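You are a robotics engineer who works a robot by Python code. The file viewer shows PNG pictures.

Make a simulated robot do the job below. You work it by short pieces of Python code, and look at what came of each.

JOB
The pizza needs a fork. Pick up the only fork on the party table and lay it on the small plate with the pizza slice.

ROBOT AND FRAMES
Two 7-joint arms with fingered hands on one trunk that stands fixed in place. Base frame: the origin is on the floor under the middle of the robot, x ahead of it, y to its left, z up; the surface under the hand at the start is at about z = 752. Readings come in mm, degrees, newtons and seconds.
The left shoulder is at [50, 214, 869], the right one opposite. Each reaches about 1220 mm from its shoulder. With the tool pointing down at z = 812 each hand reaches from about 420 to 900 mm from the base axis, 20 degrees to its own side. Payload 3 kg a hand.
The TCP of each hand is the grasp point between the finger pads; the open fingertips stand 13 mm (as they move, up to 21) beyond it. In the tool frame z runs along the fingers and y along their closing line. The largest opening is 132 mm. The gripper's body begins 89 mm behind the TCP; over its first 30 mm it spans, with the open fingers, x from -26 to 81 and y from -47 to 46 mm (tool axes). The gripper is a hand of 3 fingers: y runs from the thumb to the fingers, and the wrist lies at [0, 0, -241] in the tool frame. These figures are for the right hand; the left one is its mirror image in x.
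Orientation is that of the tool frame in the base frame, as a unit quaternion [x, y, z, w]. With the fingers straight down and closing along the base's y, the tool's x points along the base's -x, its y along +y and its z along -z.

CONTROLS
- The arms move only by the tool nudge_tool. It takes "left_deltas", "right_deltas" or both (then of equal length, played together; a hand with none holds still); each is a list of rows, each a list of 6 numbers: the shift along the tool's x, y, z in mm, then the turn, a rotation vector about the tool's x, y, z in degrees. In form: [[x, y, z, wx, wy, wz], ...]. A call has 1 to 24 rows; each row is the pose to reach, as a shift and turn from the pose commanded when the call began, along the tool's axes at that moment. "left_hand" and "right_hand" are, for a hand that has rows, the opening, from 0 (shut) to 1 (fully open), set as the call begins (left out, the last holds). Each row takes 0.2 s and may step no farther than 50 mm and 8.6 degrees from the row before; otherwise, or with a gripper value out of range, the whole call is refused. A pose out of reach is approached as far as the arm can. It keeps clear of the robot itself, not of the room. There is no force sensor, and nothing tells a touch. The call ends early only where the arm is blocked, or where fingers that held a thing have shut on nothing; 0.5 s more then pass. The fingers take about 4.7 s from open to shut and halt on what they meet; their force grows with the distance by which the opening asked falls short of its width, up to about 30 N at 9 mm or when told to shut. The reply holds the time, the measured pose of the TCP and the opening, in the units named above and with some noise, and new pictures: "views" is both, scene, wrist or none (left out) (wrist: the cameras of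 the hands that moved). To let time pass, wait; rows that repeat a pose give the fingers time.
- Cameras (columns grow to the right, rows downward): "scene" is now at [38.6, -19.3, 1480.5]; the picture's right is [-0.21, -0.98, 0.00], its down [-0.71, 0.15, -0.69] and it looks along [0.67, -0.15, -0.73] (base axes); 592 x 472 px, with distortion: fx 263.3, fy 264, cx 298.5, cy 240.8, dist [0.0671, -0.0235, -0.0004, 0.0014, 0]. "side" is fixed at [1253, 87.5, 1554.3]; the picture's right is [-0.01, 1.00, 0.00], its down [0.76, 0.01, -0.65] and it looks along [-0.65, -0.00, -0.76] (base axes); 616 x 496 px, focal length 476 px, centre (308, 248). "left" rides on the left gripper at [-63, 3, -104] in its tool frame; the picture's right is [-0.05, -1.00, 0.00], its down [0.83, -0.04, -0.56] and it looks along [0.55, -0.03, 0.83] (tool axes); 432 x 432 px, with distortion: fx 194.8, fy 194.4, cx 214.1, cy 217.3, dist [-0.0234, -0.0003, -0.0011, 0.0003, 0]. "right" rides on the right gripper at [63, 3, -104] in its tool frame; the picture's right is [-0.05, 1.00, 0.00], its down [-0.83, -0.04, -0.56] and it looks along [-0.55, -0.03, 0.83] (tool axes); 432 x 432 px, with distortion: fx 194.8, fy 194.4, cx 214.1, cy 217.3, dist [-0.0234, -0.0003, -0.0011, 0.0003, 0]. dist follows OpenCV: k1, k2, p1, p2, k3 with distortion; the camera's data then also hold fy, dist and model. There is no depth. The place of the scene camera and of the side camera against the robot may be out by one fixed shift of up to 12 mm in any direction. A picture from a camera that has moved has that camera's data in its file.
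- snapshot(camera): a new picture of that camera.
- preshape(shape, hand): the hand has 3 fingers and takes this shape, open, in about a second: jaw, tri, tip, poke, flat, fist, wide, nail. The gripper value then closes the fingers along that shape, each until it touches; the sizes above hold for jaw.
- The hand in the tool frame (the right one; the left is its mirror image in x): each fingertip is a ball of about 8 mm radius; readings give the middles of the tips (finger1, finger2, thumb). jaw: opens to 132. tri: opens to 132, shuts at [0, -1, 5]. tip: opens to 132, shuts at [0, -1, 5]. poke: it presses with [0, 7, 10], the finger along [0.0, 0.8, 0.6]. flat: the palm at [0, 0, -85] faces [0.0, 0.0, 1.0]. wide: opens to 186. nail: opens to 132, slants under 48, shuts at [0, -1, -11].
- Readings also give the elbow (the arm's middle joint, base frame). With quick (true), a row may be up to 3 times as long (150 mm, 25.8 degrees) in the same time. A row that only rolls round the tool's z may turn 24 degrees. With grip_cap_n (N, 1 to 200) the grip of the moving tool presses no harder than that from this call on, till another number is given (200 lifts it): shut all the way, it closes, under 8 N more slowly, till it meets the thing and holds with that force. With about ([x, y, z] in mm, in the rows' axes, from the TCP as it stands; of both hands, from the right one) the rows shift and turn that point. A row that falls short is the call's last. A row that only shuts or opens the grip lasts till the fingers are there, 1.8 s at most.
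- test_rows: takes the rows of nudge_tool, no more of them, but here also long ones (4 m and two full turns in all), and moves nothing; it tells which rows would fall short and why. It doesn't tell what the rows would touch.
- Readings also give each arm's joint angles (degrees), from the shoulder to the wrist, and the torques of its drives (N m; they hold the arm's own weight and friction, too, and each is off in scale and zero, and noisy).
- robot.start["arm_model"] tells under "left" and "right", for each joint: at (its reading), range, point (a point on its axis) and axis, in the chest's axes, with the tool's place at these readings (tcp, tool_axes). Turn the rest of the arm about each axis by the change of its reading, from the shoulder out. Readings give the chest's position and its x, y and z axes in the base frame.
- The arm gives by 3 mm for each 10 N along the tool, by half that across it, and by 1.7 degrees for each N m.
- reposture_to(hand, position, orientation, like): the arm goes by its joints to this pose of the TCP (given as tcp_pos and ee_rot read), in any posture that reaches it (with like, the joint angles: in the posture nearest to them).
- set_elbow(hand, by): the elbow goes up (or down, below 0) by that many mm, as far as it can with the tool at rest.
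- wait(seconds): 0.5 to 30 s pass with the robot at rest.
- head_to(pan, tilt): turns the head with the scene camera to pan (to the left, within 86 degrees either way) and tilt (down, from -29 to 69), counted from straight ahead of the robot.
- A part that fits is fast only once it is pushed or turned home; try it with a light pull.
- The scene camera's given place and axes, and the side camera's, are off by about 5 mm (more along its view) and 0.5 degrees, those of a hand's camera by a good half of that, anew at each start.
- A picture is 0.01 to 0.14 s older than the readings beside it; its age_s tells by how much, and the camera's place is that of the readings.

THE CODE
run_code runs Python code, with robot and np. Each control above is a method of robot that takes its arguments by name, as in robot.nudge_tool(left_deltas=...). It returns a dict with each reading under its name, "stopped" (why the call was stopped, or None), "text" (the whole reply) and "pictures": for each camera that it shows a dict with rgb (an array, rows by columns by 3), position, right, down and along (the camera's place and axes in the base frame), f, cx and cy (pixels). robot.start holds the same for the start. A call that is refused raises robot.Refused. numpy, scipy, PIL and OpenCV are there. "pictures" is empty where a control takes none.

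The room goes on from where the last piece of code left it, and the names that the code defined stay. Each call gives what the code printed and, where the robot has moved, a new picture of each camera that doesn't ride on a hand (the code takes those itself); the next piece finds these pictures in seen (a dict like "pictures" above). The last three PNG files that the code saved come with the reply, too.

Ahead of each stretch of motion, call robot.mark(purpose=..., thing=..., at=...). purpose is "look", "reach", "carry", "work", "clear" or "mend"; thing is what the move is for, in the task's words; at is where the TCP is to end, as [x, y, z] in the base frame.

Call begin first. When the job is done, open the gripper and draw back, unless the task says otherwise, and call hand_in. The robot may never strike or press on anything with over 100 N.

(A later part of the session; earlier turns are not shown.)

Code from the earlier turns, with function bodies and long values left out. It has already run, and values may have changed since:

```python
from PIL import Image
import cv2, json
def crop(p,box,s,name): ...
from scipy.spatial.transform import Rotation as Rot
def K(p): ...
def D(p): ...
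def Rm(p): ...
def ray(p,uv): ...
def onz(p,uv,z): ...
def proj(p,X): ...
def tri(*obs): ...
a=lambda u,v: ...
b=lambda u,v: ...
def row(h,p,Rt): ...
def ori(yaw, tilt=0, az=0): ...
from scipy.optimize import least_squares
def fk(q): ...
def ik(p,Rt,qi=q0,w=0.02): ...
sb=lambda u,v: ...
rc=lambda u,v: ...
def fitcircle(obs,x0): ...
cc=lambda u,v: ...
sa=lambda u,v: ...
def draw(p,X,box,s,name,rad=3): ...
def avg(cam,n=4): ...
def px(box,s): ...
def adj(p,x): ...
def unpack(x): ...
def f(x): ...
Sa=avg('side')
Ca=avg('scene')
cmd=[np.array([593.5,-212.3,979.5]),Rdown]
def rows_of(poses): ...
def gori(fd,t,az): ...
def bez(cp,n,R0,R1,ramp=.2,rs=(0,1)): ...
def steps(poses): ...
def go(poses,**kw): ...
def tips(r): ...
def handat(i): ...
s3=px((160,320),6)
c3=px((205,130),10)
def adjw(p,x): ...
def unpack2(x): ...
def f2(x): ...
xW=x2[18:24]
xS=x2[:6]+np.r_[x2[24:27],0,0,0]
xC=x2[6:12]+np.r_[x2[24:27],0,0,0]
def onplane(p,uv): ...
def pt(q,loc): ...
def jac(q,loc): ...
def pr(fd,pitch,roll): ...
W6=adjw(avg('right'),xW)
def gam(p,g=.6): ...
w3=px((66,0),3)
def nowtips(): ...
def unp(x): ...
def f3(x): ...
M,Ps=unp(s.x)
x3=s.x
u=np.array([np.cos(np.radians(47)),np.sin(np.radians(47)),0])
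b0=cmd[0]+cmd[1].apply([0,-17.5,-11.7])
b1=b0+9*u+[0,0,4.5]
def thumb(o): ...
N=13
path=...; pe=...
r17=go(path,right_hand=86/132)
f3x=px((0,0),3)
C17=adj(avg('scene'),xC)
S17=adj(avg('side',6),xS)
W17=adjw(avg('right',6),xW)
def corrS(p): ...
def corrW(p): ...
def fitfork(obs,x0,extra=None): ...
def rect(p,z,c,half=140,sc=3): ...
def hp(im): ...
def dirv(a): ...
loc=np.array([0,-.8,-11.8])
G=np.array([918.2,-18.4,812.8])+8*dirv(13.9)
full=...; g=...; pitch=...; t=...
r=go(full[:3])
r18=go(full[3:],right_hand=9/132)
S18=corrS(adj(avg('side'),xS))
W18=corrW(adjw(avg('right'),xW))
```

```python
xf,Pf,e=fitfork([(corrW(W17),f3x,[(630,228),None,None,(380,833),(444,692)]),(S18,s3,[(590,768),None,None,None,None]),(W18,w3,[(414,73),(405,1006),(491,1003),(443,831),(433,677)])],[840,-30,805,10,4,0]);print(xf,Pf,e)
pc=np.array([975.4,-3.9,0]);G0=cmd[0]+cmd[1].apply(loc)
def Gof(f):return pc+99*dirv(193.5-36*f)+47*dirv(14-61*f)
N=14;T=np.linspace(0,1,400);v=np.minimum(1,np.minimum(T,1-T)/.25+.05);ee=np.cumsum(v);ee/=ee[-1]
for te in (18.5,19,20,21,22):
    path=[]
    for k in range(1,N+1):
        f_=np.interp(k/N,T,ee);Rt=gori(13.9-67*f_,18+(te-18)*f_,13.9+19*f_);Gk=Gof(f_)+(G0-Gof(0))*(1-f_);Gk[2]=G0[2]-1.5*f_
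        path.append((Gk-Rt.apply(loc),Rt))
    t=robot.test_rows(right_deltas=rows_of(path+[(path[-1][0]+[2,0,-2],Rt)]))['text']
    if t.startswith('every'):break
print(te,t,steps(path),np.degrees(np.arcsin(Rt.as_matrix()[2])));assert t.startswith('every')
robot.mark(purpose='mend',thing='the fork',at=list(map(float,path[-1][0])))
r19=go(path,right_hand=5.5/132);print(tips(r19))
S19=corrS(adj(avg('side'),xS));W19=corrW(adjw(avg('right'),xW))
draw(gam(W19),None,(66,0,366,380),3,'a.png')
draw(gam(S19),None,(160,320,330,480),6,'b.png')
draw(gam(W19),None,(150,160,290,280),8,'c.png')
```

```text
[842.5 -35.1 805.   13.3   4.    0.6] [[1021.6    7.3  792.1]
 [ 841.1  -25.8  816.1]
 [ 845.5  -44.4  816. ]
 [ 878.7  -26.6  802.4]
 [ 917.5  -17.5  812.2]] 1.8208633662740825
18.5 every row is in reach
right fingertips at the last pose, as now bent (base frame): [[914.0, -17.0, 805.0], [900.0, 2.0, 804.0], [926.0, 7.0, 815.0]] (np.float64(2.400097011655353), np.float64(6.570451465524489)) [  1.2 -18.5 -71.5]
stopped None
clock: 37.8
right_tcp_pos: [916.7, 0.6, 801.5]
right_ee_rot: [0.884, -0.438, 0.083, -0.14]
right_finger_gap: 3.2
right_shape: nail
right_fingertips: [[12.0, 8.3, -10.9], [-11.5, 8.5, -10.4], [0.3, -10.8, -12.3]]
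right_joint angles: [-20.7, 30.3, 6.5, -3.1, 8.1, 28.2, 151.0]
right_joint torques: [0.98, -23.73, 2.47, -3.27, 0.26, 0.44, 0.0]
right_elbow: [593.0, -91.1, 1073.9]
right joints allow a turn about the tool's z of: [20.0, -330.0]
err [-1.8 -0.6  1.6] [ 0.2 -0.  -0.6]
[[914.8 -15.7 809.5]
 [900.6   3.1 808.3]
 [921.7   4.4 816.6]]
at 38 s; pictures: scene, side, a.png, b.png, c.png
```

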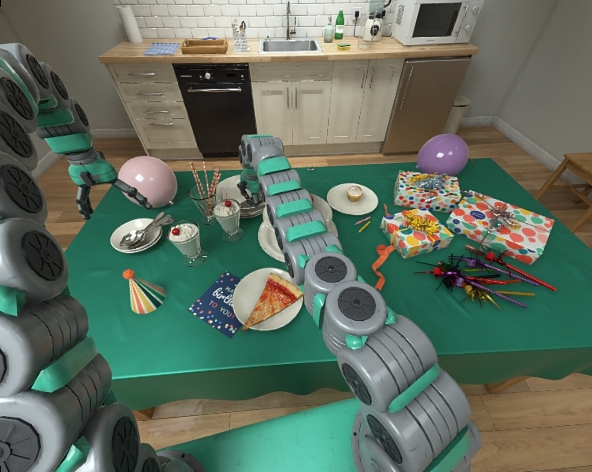

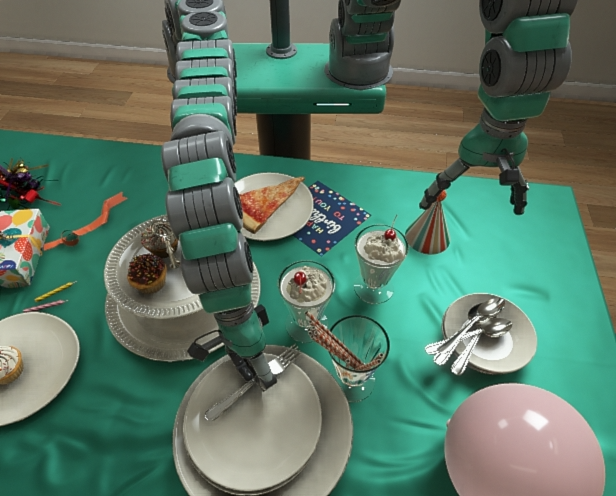

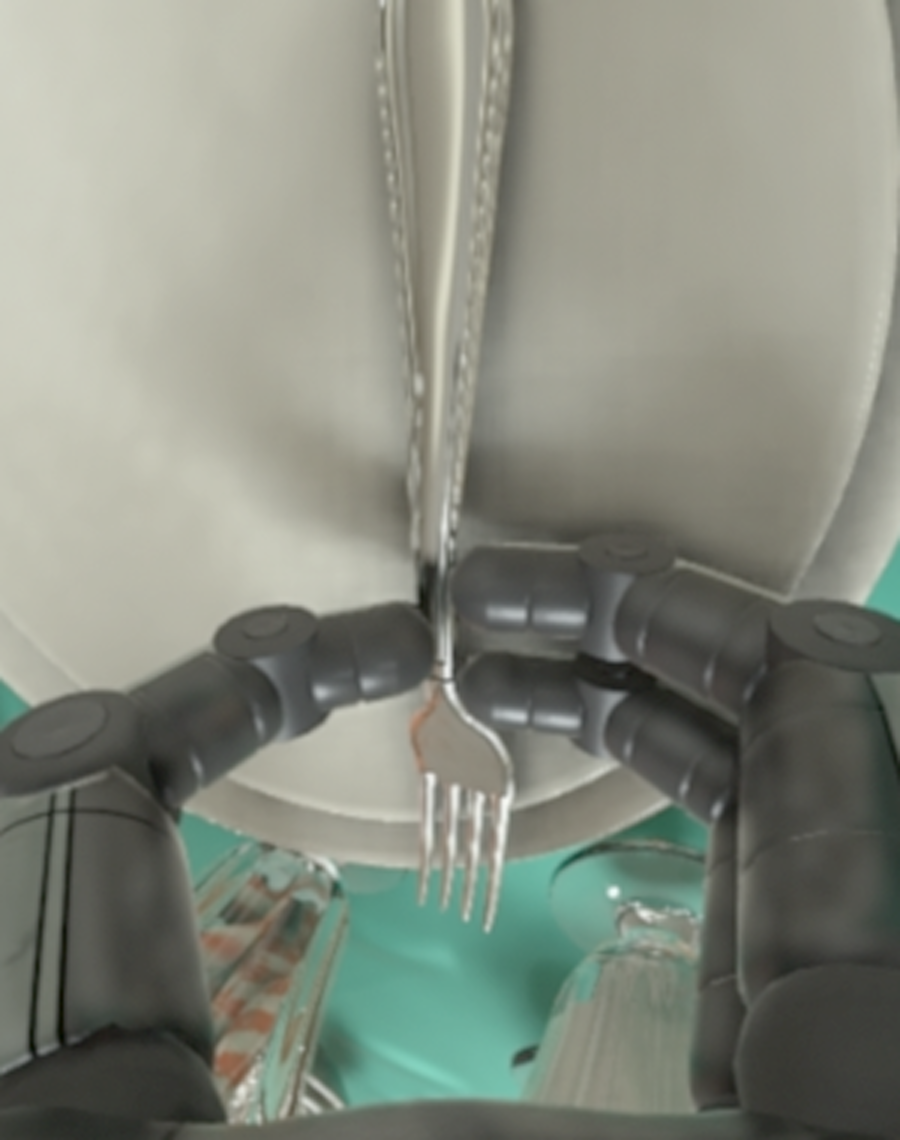

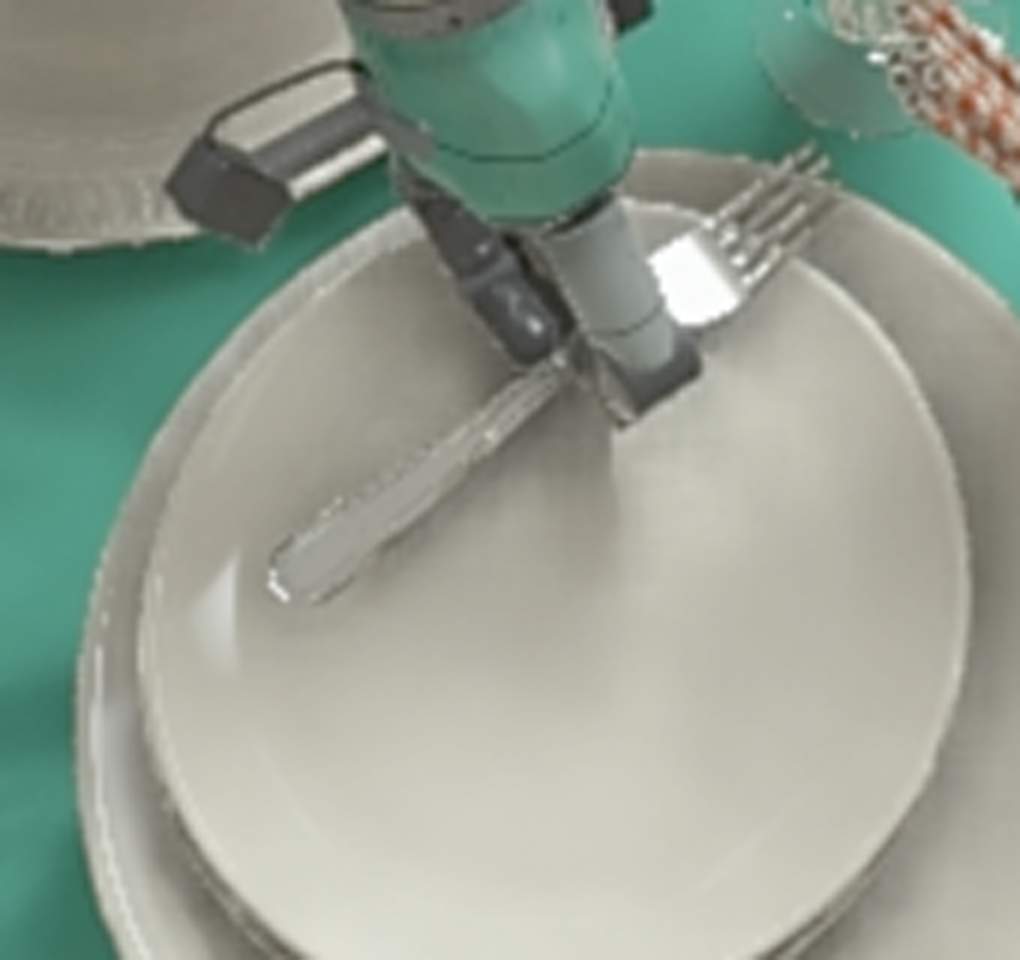

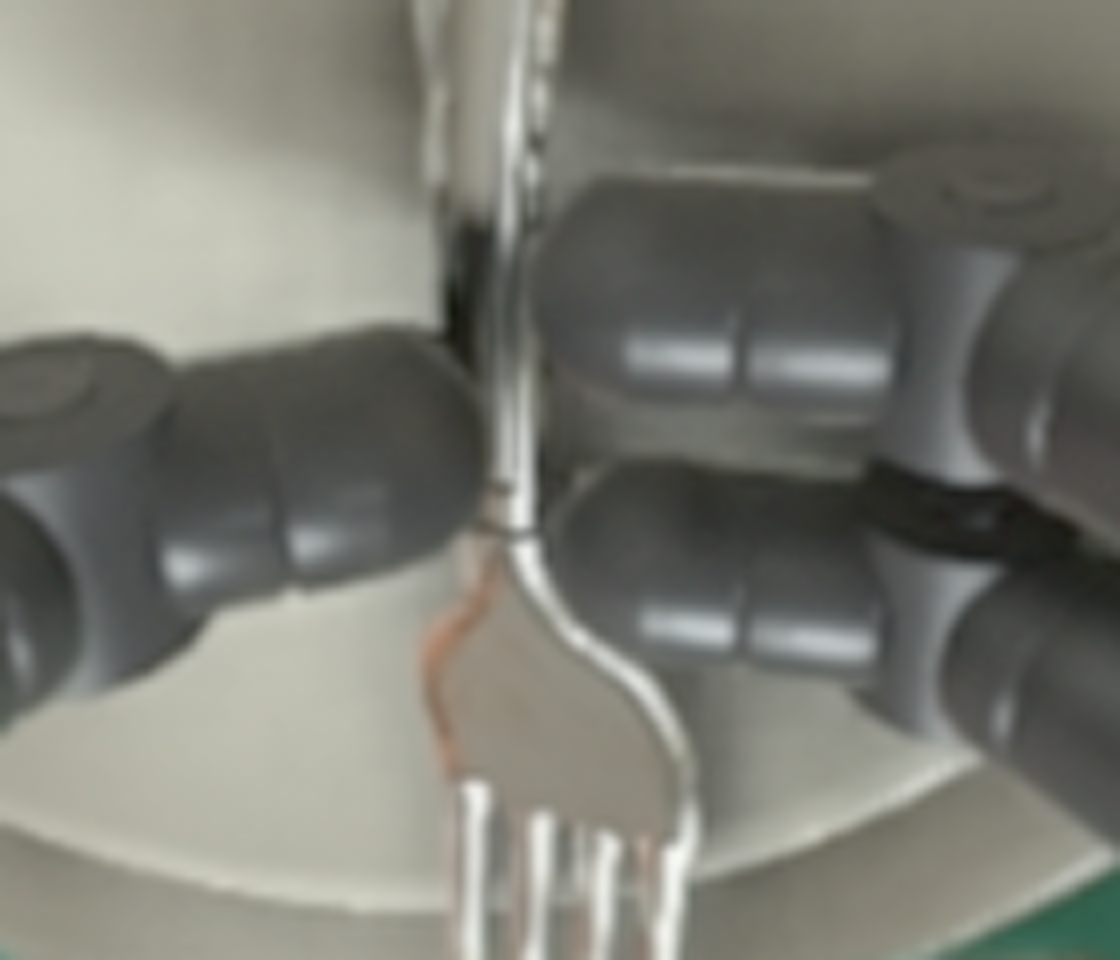

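```python
print(fitfork([(S19,s3,[(275,592),(838,187),(812,143),(722,258),None]),(W19,w3,[None,(421,908),(487,933),(466,786),(441,672)])],[860,60,805,-50,4,0],20))
Rg=cmd[1];g=cmd[0].copy()
robot.mark(purpose='carry',thing='the fork',at=[495.,30.,770.])
path=[(g,Rg)]+bez([g,g+[-3,-1,22]],5,Rg,Rg,ramp=.4)
t=robot.test_rows(right_deltas=rows_of(path))['text'];assert t.startswith('every')
r20=go(path,right_hand=0,grip_cap_n=5);print(tips(r20))
S20=corrS(adj(avg('side'),xS));W20=corrW(adjw(avg('right'),xW))
draw(gam(W20),None,(66,0,366,380),3,'a.png')
draw(gam(S20),None,(160,320,330,480),6,'b.png')
draw(gam(W20),None,(150,160,290,280),8,'c.png')
```

```text
(array([861.5,  65.2, 806.6, -52.2,   4.4,  -3.7]), array([[974.2, -80.1, 792.5],
       [870. ,  70.9, 817. ],
       [855.1,  59.2, 818.3],
       [884.2,  35.9, 803.8],
       [909.4,   4.8, 813.3]]), np.float64(1.5965465817280913))
stopped None
clock: 39.4
right_tcp_pos: [914.3, -0.6, 823.2]
right_ee_rot: [0.884, -0.438, 0.084, -0.14]
right_finger_gap: 2.1
right_shape: nail
right_fingertips: [[12.0, 8.3, -10.9], [-11.5, 8.0, -11.7], [-0.2, -10.5, -12.3]]
right_joint angles: [-20.8, 29.6, 6.5, -3.0, 7.6, 28.7, 151.0]
right_joint torques: [0.17, -26.09, 2.34, -7.42, 0.36, -0.16, 0.05]
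right_elbow: [586.0, -89.7, 1091.5]
right joints allow a turn about the tool's z of: [20.0, -330.0]
err [-1.2 -0.8  1.3] [ 0.3  0.1 -0.6]
[[912.3 -16.9 831.2]
 [898.2   1.9 831.4]
 [918.7   3.5 838.2]]
at 39 s; pictures: scene, side, a.png, b.png, c.png
```

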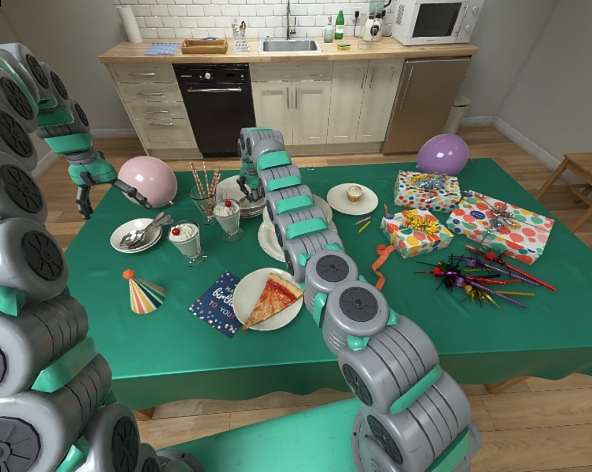

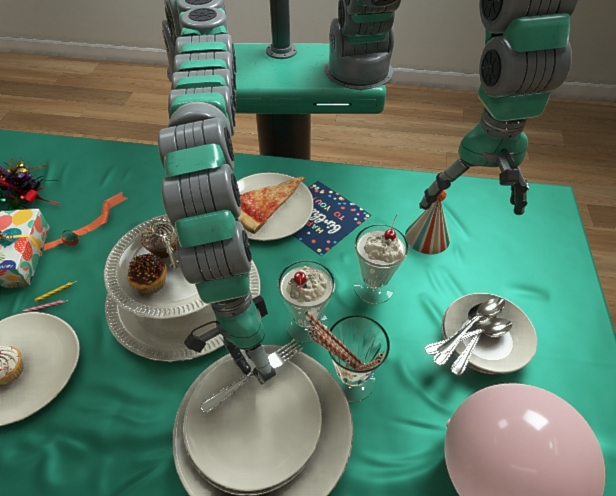

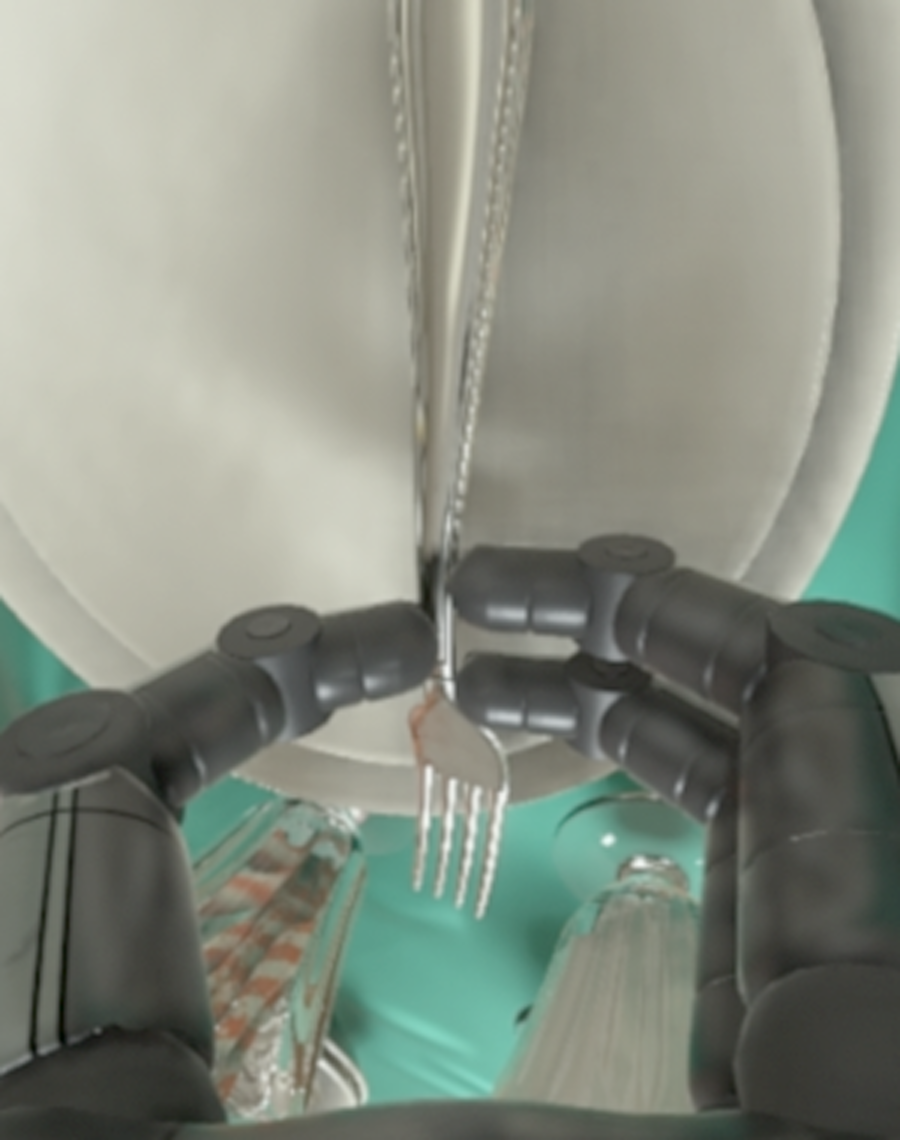

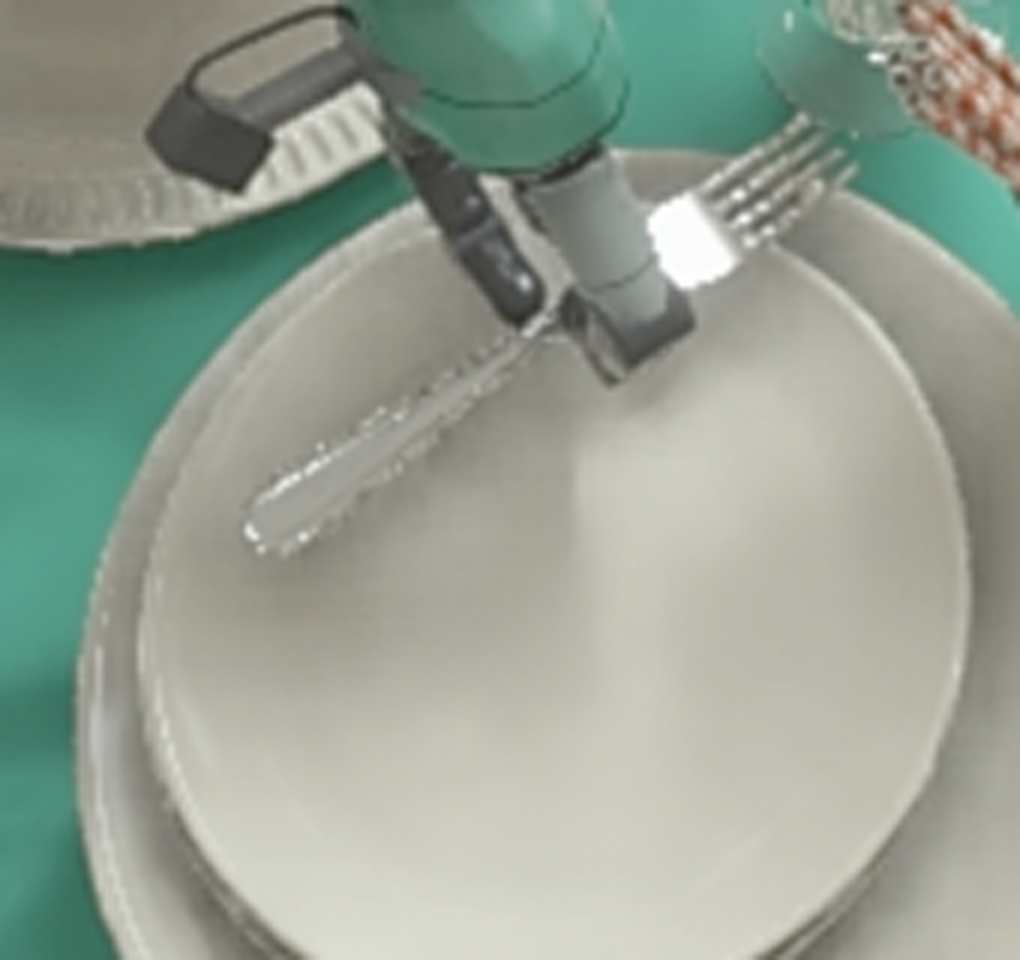

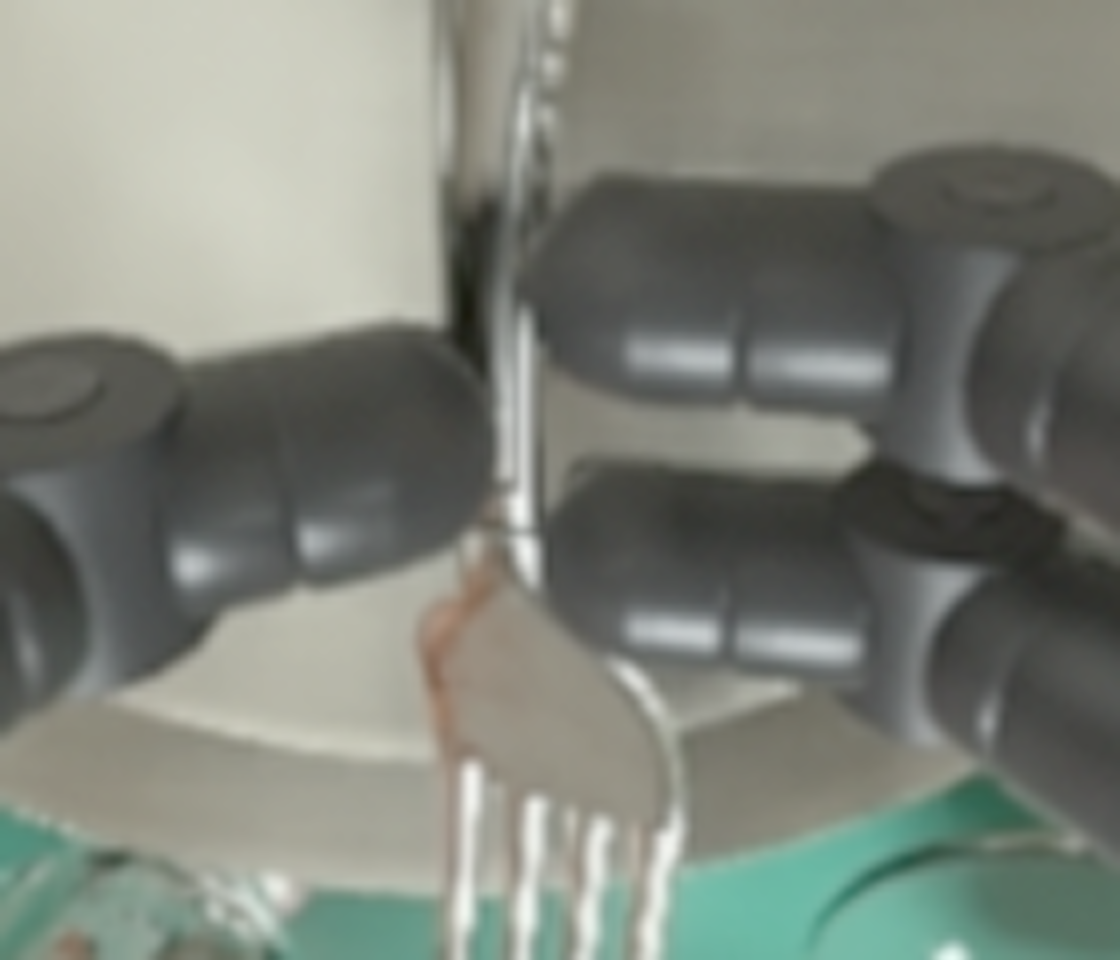

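```python
xf,Pf,e=fitfork([(S20,s3,[(250,542),(856,162),(825,115),(727,226),None]),(W20,w3,[None,(416,892),(480,920),(463,779),(443,671)])],[860,60,825,-50,4,0],20);print(xf,Pf,e)
pa_,Ra_=np.array(r20['right_tcp_pos']),Rot.from_quat(r20['right_ee_rot'])
Ft=Ra_.inv().apply(Pf-pa_);print(Ft)
Mo=np.array([[184.5,0,0],[180,7,0],[168,10,1],[130,8,7],[90,3,12],[68,3,11],[58,11,6],[37,12.5,0],[0,9.5,11]]);Mo=np.vstack([Mo,(Mo*[1,-1,1])[::-1]])
Fo=Ra_.inv().apply(xf[:3]+Rot.from_euler('ZYX',xf[3:],degrees=True).apply(Mo)-pa_)
Sq,Cq=adj(Sa,xS),adj(Ca,xC)
pp,e=fitcircle([(Sq,sa(*q)) for q in[(115,355),(400,135),(682,320),(380,545),(600,478),(200,485),(240,180)]]+[(Cq,b(*q)) for q in[(313,750),(500,589),(668,740),(485,903),(370,632),(610,855)]],[478,-15,775,103]);print(pp,e)
print('tip',tri((Sq,sa(626,168)),(Cq,b(363,908))),'crust',tri((Sq,sa(328,496)),(Cq,b(503,616))),'sauce',tri((Sq,sa(368,440)),(Cq,b(496,640))))
Image.fromarray(np.hstack([rect(Sq,772,pp[:2],140),rect(Cq,772,pp[:2],140)])).save('a.png')
```

```text
[861.   67.7 821.5 -54.5   2.8  -5.5] [[968.  -82.3 812.5]
 [869.9  73.5 831.6]
 [854.5  62.4 833.5]
 [882.6  37.5 819.7]
 [906.6   5.8 830.3]] 1.433322399446815
[[ 97.2  10.2  10.5]
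 [-85.6 -12.1  -7.1]
 [-86.    5.3 -15. ]
 [-49.5   2.9   1.3]
 [ -9.6  -0.2  -7.7]]
[474.5 -15.  769.7 109.1] 2.836755430895167
tip (array([380.4,  69.3, 766.5]), [0.1, 0.1]) crust (array([559.8, -35.5, 767.5]), [1.2, 1.2]) sauce (array([537.2, -25.2, 773.3]), [1.9, 1.9])
at 39 s; pictures: a.png
```

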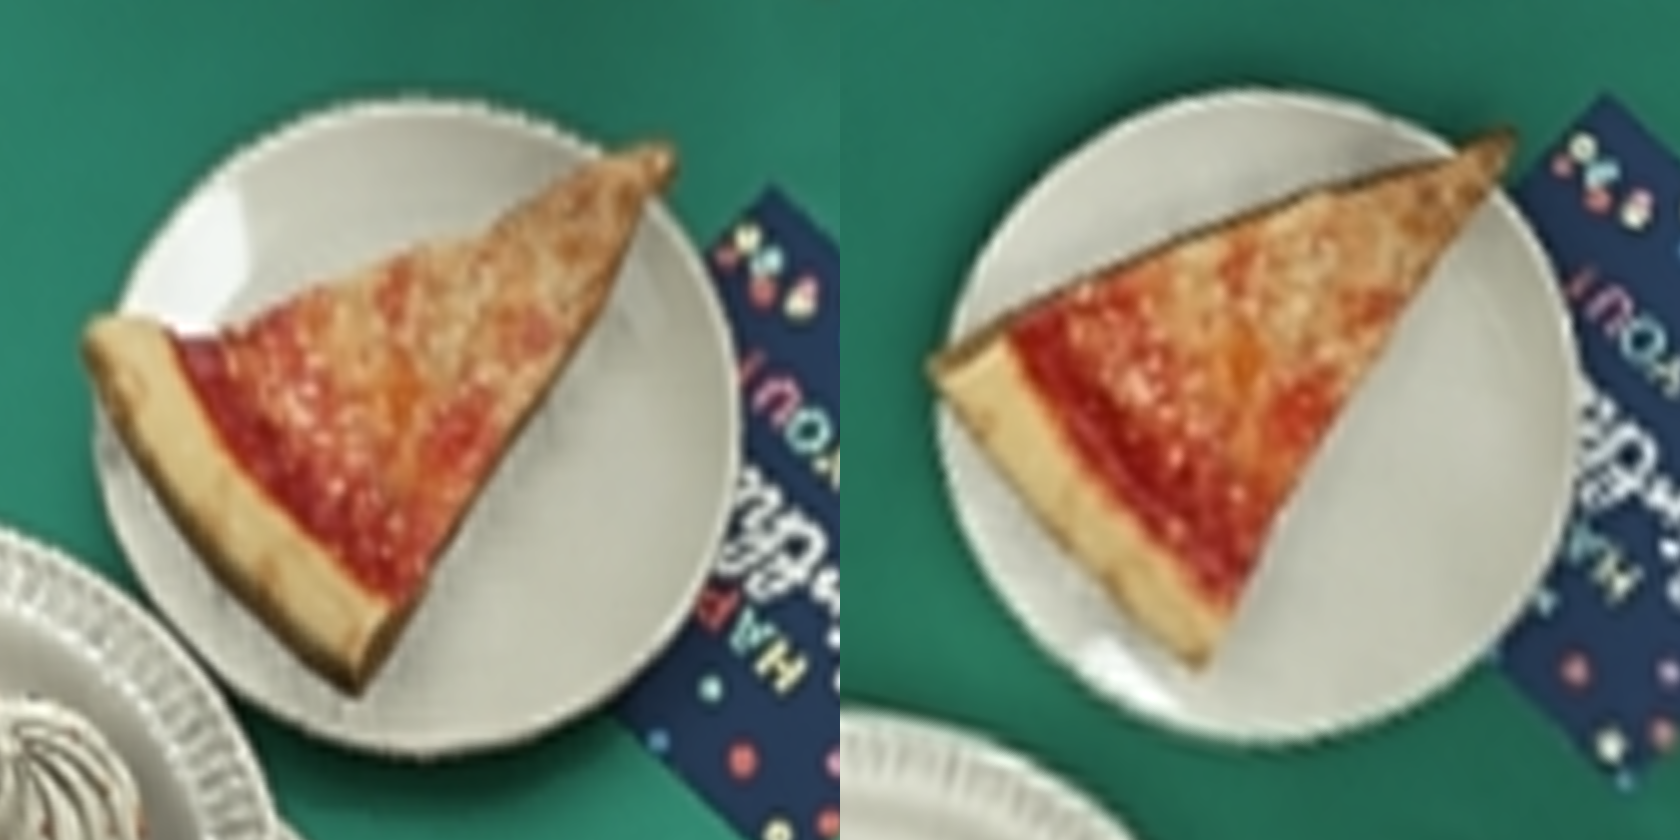

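```python
Rf=Rot.from_euler('ZYX',xf[3:],degrees=True);Rd=Rot.from_euler('ZYX',[-30.3,-3.5,-17],degrees=True)
Rp=Rd*Rf.inv()*Ra_;print(np.degrees(np.arcsin(Rp.as_matrix()[2])))
up,npz=dirv(-30.3),dirv(59.7)
org=np.array([474.5,-15,0])+48*npz-90.5*up+[0,0,761.3+3.5]
place=org-Rp.apply(Ra_.inv().apply(xf[:3]-pa_));print(place,place+Rp.apply(Ft))
p0=cmd[0]
path=bez([p0,p0+[-8,-40,150],[860,-35,1030],[620,-15,1020],place+[0,0,220],place+[0,0,32]],24,cmd[1],Rp,ramp=.25,rs=(.2,.9))
t=robot.test_rows(right_deltas=rows_of(path))['text'];print(t,steps(path))
def ringpts(c,r,z):return [[c[0]+r*np.cos(a_),c[1]+r*np.sin(a_),z] for a_ in np.linspace(0,6.28,40)]
ob={'ring':[[716,-161,983],[716,-140,965]],'straws':list(np.linspace([882,82,954],[905,175,780],20))+list(np.linspace([914,89,957],[905,175,780],20)),'sundae':ringpts((788,80),44,890)+list(np.linspace([781,70,901],[781,70,945],6)),'stand':ringpts((720,-160),122,875)+ringpts((725,-110),32,925)+ringpts((765,-185),32,925)}
Fd=np.vstack([np.linspace(Fo[i],Fo[i+1],6) for i in range(len(Fo)-1)]+[[[x,y,z] for x in(-24,24) for y,z in[(0,0),(-35,-8),(35,-8),(-60,-45),(60,-45),(-46,-100),(46,-100)]]+[[81,0,-89],[-50,0,-100]]])
from scipy.spatial.distance import cdist
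fine=bez([p0,p0+[-8,-40,150],[860,-35,1030],[620,-15,1020],place+[0,0,220],place+[0,0,32]],96,cmd[1],Rp,ramp=.25,rs=(.2,.9))
cl={k:round(min(cdist(p+Rt.apply(Fd),np.array(o)).min() for p,Rt in fine)) for k,o in ob.items()};print(cl)
print(np.array([p for p,_ in path]))
assert t.startswith('every') and min(cl.values())>=30
robot.mark(purpose='carry',thing='the fork',at=list(map(float,place)))
r21=go(path);print(tips(r21))
S21=adj(avg('side'),xS);W21=corrW(adjw(avg('right'),xW));C21=adj(avg('scene'),xC)
draw(gam(W21,.8),place+Rp.apply(Fo),(0,0,432,400),3,'a.png')
draw(S21,place+Rp.apply(Fo),(200,130,360,270),6,'b.png')
draw(C21,place+Rp.apply(Fo),(200,230,330,350),8,'c.png')
```

```text
[  7.4  -6.9 -79.9]
[497.2  32.9 775.1] [[579.6 -20.8 776.1]
 [426.4  83.  772.6]
 [416.9  67.4 778.2]
 [452.7  53.3 767.1]
 [487.6  37.2 781.4]]
every row is in reach
right fingertips at the last pose, as now bent (base frame): [[500.0, 17.0, 817.0], [479.0, 28.0, 814.0], [497.0, 38.0, 819.0]] (np.float64(34.660154136463), np.float64(2.143878227379757))
{'ring': 69, 'straws': 50, 'sundae': 24, 'stand': 53}
[[915.3  -1.  826.5]
 [914.5  -3.7 836.7]
 [913.   -7.6 852.5]
 [909.6 -12.6 873.8]
 [902.5 -18.  900.2]
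 [888.1 -23.  929.8]
 [865.5 -25.7 955.8]
 [836.7 -25.9 974.9]
 [804.5 -24.2 987.6]
 [770.8 -21.1 995.1]
 [736.6 -17.1 998.5]
 [702.2 -12.2 998.5]
 [668.2  -6.8 995.1]
 [634.7  -0.8 988.3]
 [602.4   5.6 977.6]
 [572.   12.2 962.3]
 [545.1  18.8 941.6]
 [523.5  24.6 915.2]
 [509.1  28.9 885.7]
 [501.8  31.2 859.3]
 [498.7  32.3 837.7]
 [497.5  32.8 821.8]
 [497.2  32.9 811.6]
 [497.2  32.9 807.1]]
Traceback (most recent call last):
  File "code38", line 17, in <module>
    assert t.startswith('every') and min(cl.values())>=30
           ^^^^^^^^^^^^^^^^^^^^^^^^^^^^^^^^^^^^^^^^^^^^^^
AssertionError
at 39 s; pictures: scene, side
```

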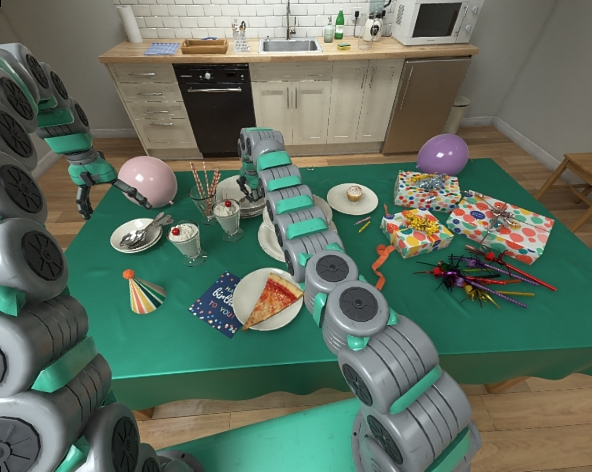

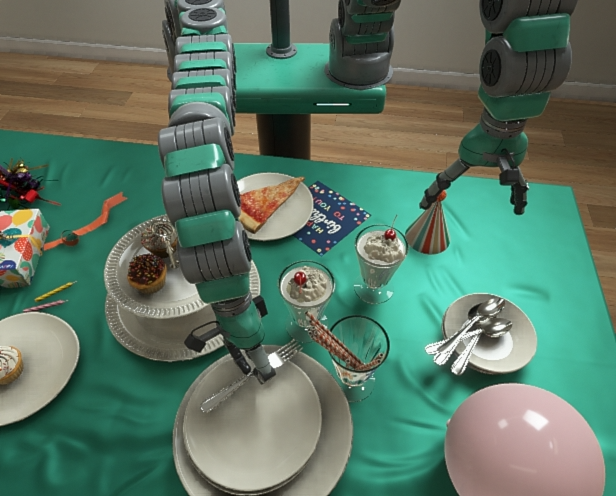

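```python
cp=[p0,p0+[-8,-50,160],[860,-60,1040],[620,-25,1010],place+[0,0,200],place+[0,0,32]]
path=bez(cp,24,cmd[1],Rp,ramp=.25,rs=(.2,.9));fine=bez(cp,96,cmd[1],Rp,ramp=.25,rs=(.2,.9))
t=robot.test_rows(right_deltas=rows_of(path))['text'];print(t,steps(path))
cl={k:round(min(cdist(p+Rt.apply(Fd),np.array(o)).min() for p,Rt in fine)) for k,o in ob.items()};print(cl)
assert t.startswith('every') and min(cl.values())>=30
robot.mark(purpose='carry',thing='the fork',at=list(map(float,place)))
r21=go(path);print(tips(r21))
S21=adj(avg('side'),xS);W21=corrW(adjw(avg('right'),xW));C21=adj(avg('scene'),xC)
draw(gam(W21,.8),place+Rp.apply(Fo),(0,0,432,400),3,'a.png')
draw(S21,place+Rp.apply(Fo),(200,130,360,270),6,'b.png')
draw(C21,place+Rp.apply(Fo),(200,230,330,350),8,'c.png')
```

```text
every row is in reach
right fingertips at the last pose, as now bent (base frame): [[500.0, 17.0, 817.0], [479.0, 28.0, 814.0], [497.0, 38.0, 819.0]] (np.float64(34.71977083267183), np.float64(2.143878227379757))
{'ring': 58, 'straws': 53, 'sundae': 27, 'stand': 52}
Traceback (most recent call last):
  File "code39", line 6, in <module>
    assert t.startswith('every') and min(cl.values())>=30
           ^^^^^^^^^^^^^^^^^^^^^^^^^^^^^^^^^^^^^^^^^^^^^^
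AssertionError
at 39 s; pictures: scene, side
```

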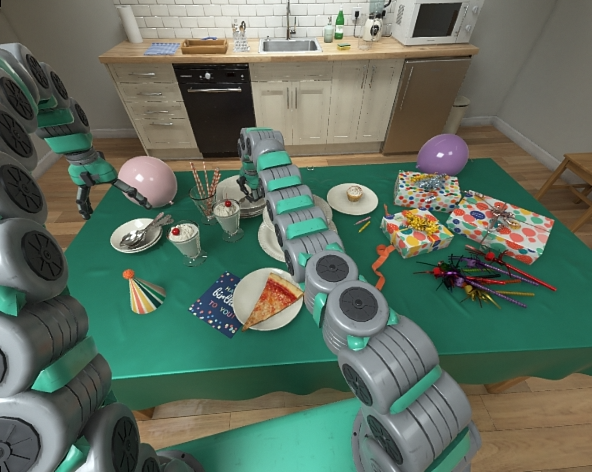

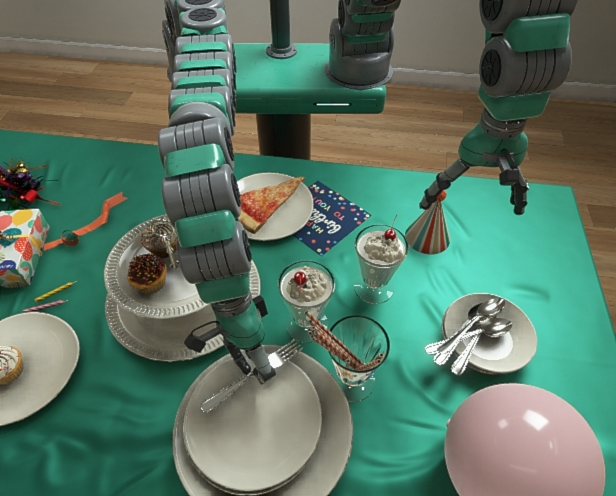

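```python
gr,e=fitcircle([(Sq,q) for q in[(278.5,284),(335,284),(306,261),(307,307)]]+[(Cq,c3(*q)) for q in[(72,790),(352,765),(210,878),(215,690)]],[788,80,890,44]);print(gr,e)
ob['sundae']=ringpts(gr[:2],gr[3],gr[2])+list(np.linspace([781,70,901],[781,70,945],6))
cl={k:round(min(cdist(p+Rt.apply(Fd),np.array(o)).min() for p,Rt in fine)) for k,o in ob.items()};print(cl)
assert min(cl.values())>=22
robot.mark(purpose='carry',thing='the fork',at=list(map(float,place)))
r21=go(path);print(tips(r21))
S21=adj(avg('side'),xS);W21=corrW(adjw(avg('right'),xW));C21=adj(avg('scene'),xC)
draw(gam(W21,.8),place+Rp.apply(Fo),(0,0,432,400),3,'a.png')
draw(S21,place+Rp.apply(Fo),(200,130,360,270),6,'b.png')
draw(C21,place+Rp.apply(Fo),(200,230,330,350),8,'c.png')
```

```text
[780.   80.1 885.3  48.6] 2.61189627665712
{'ring': 58, 'straws': 53, 'sundae': 30, 'stand': 52}
stopped None
clock: 44.6
right_tcp_pos: [494.3, 29.6, 805.3]
right_ee_rot: [0.968, -0.235, 0.079, -0.044]
right_finger_gap: 1.2
right_shape: nail
right_fingertips: [[12.0, 8.3, -10.9], [-11.5, 8.0, -11.7], [-0.2, -10.5, -12.3]]
right_joint angles: [-29.8, 8.9, -1.6, 30.9, -0.3, 6.5, 149.1]
right_joint torques: [0.64, -16.84, 2.36, -3.96, 0.3, -0.03, 0.03]
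right_elbow: [341.3, -31.0, 1305.9]
right joints allow a turn about the tool's z of: [70.0, -360.0]
err [-2.9 -3.3 -1.8] [ 0.1  0.2 -0.2]
[[499.2  16.2 816.6]
 [478.6  27.3 814.3]
 [496.7  38.4 818.7]]
at 45 s; pictures: scene, side, a.png, b.png, c.png
```

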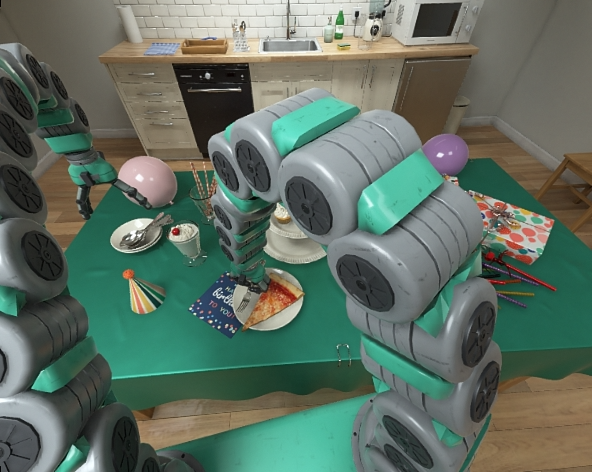

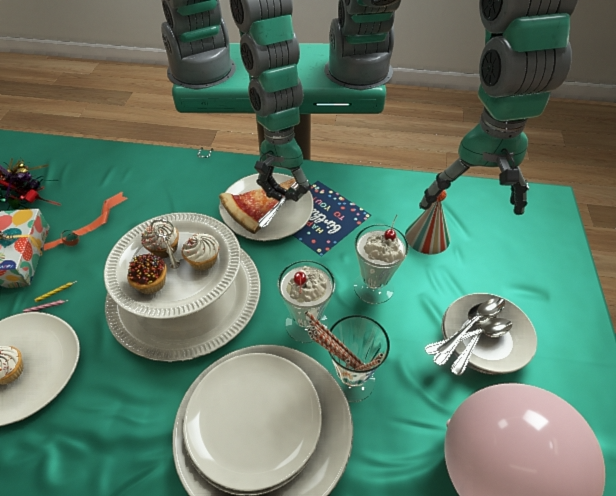

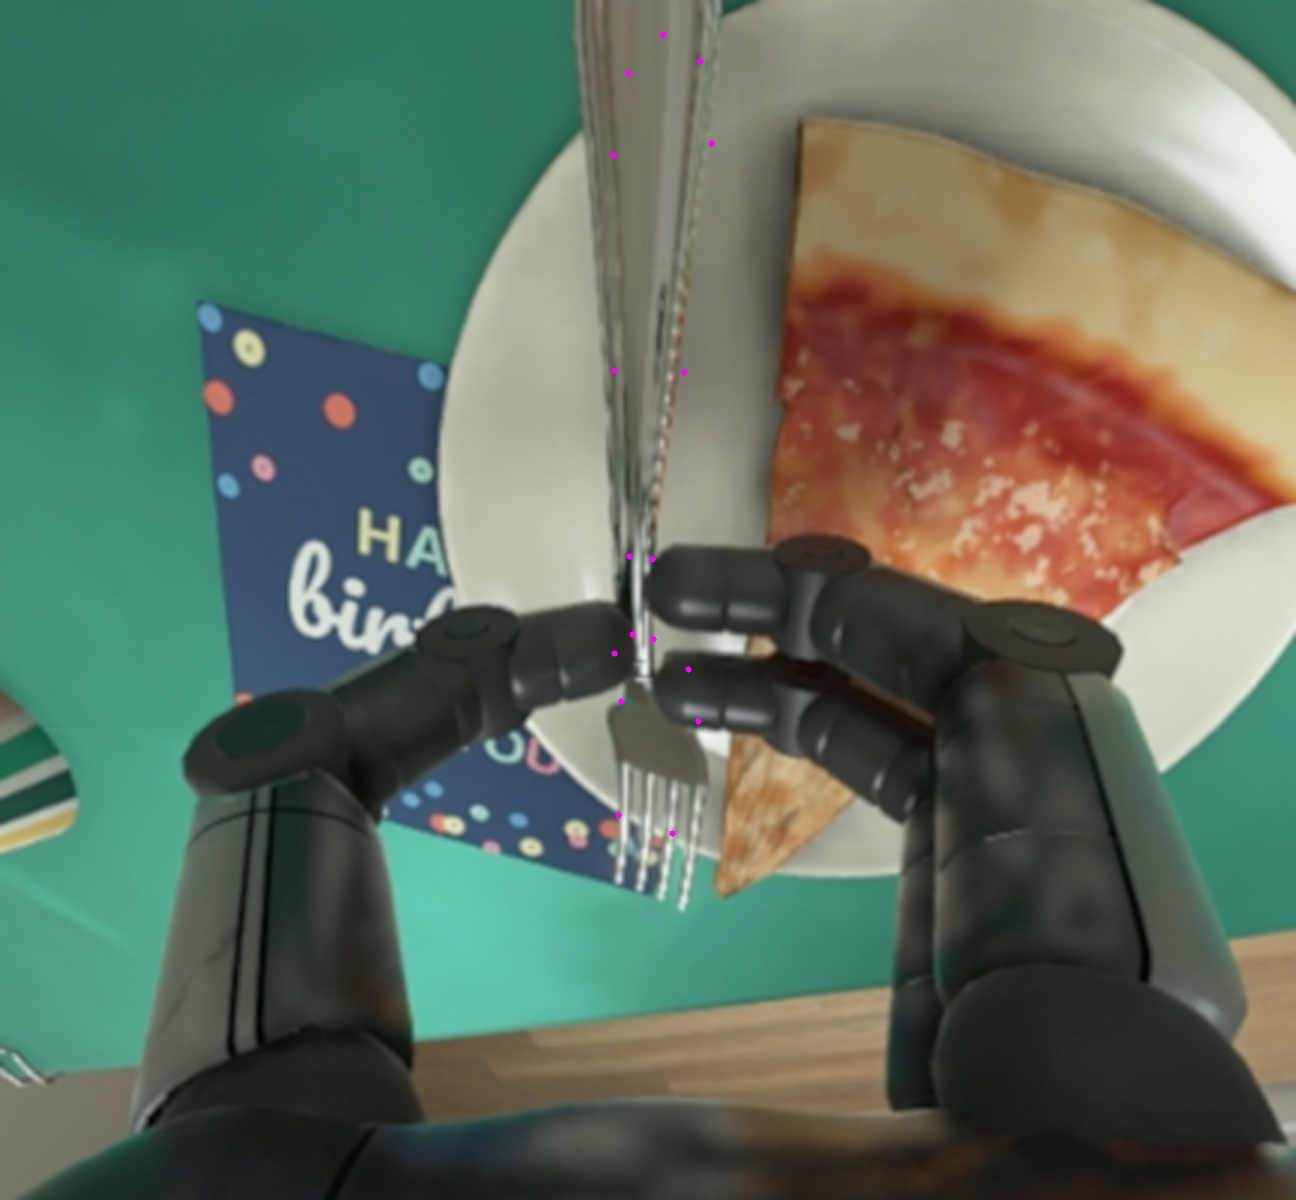

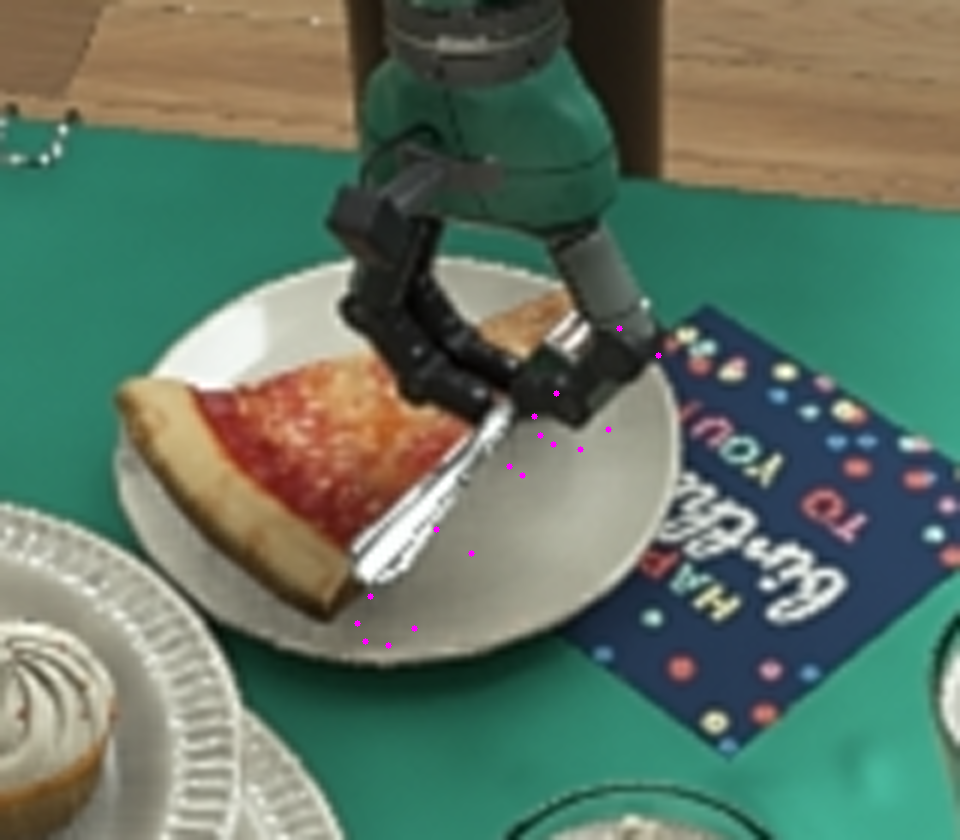

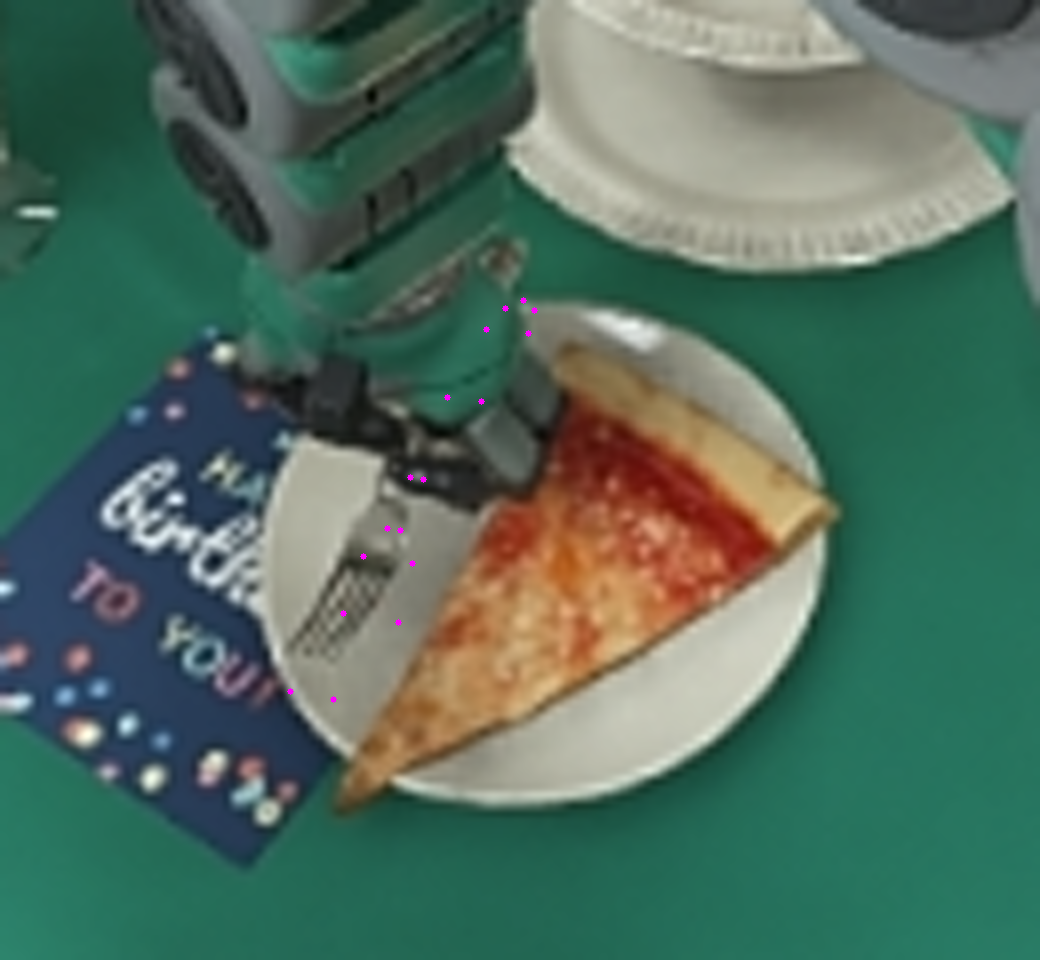

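```python
pa_,Ra_=np.array(r21['right_tcp_pos']),Rot.from_quat(r21['right_ee_rot']);cmd[0]=pa_.copy()
s4=px((200,130),6);c4=px((200,230),8)
xf,Pf,e=fitfork([(S21,s4,[(365,582),None,None,None,None]),(C21,c4,[None,(288,652),None,(370,565),None]),(W21,f3x,[None,(617,886),(682,912),(663,777),(641,668)])],[420,72,795,-30,-3,-17],60);print(xf,Pf,e)
pw,e=fitcircle([(W21,f3x(*q)) for q in[(582,130),(480,260),(438,450),(455,590),(560,762),(850,876),(1230,720),(765,0),(1180,0),(1290,88)]]+[(Sq,sa(*q)) for q in[(115,355),(400,135),(682,320),(380,545),(600,478)]]+[(Cq,b(*q)) for q in[(313,750),(500,589),(668,740),(485,903)]],[474,-15,770,109]);print(pw,e)
print('edge',[(onz(W21,f3x(*q),z)-[*pw[:2],0])@npz for q,z in[((798,122),768),((777,400),770),((768,540),770),((716,890),768)]])
mid=(Pf[0]+(Pf[1]+Pf[2])/2)/2;tgt=np.r_[pw[:2],0]+47*npz+1*up
sh=tgt-mid;sh[2]=767.8-Pf[3][2];print(sh,Pf+sh)
assert np.abs(sh[:2]).max()<8 and -34<sh[2]<-22
place=pa_+sh
robot.mark(purpose='carry',thing='the fork',at=list(map(float,place)))
r22=go(bez([cmd[0],place+[0,0,12],place],6,cmd[1],cmd[1],ramp=.45));print(tips(r22))
S22=adj(avg('side'),xS);W22=corrW(adjw(avg('right'),xW));C22=adj(avg('scene'),xC)
draw(gam(W22,.8),None,(0,0,432,400),3,'a.png')
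draw(S22,None,(200,130,360,270),6,'b.png')
draw(C22,None,(200,230,330,350),8,'c.png')
```

```text
[418.4  67.9 793.8 -29.2  -4.5 -16.7] [[579.  -21.8 808.2]
 [423.9  79.  801.6]
 [414.6  63.2 807.1]
 [450.8  49.8 796.7]
 [485.8  34.4 811.7]] 1.6106547052142823
[472.2 -15.6 769.1 109. ] 3.384673205401853
edge [np.float64(24.26706768510828), np.float64(23.725539886428816), np.float64(22.758424604520627), np.float64(28.5442097863106)]
[ -2.4  -0.2 -28.9] [[576.6 -22.  779.3]
 [421.5  78.8 772.7]
 [412.2  63.1 778.2]
 [448.5  49.6 767.8]
 [483.5  34.2 782.8]]
stopped None
clock: 46.1
right_tcp_pos: [493.1, 29.2, 777.2]
right_ee_rot: [0.968, -0.235, 0.079, -0.044]
right_finger_gap: 1.2
right_shape: nail
right_fingertips: [[12.0, 8.3, -10.9], [-11.5, 8.0, -11.7], [-0.2, -10.5, -12.3]]
right_joint angles: [-29.8, 10.0, -1.8, 31.2, 0.5, 5.0, 148.8]
right_joint torques: [0.29, -17.39, 2.31, -2.33, 0.16, -0.12, 0.04]
right_elbow: [354.7, -25.5, 1286.6]
right joints allow a turn about the tool's z of: [70.0, -360.0]
err [ 1.2 -0.2  0.8] [ 0.1  0.2 -0.2]
[[498.   15.8 788.5]
 [477.4  26.9 786.2]
 [495.5  38.  790.6]]
at 46 s; pictures: scene, side, a.png, b.png, c.png
```

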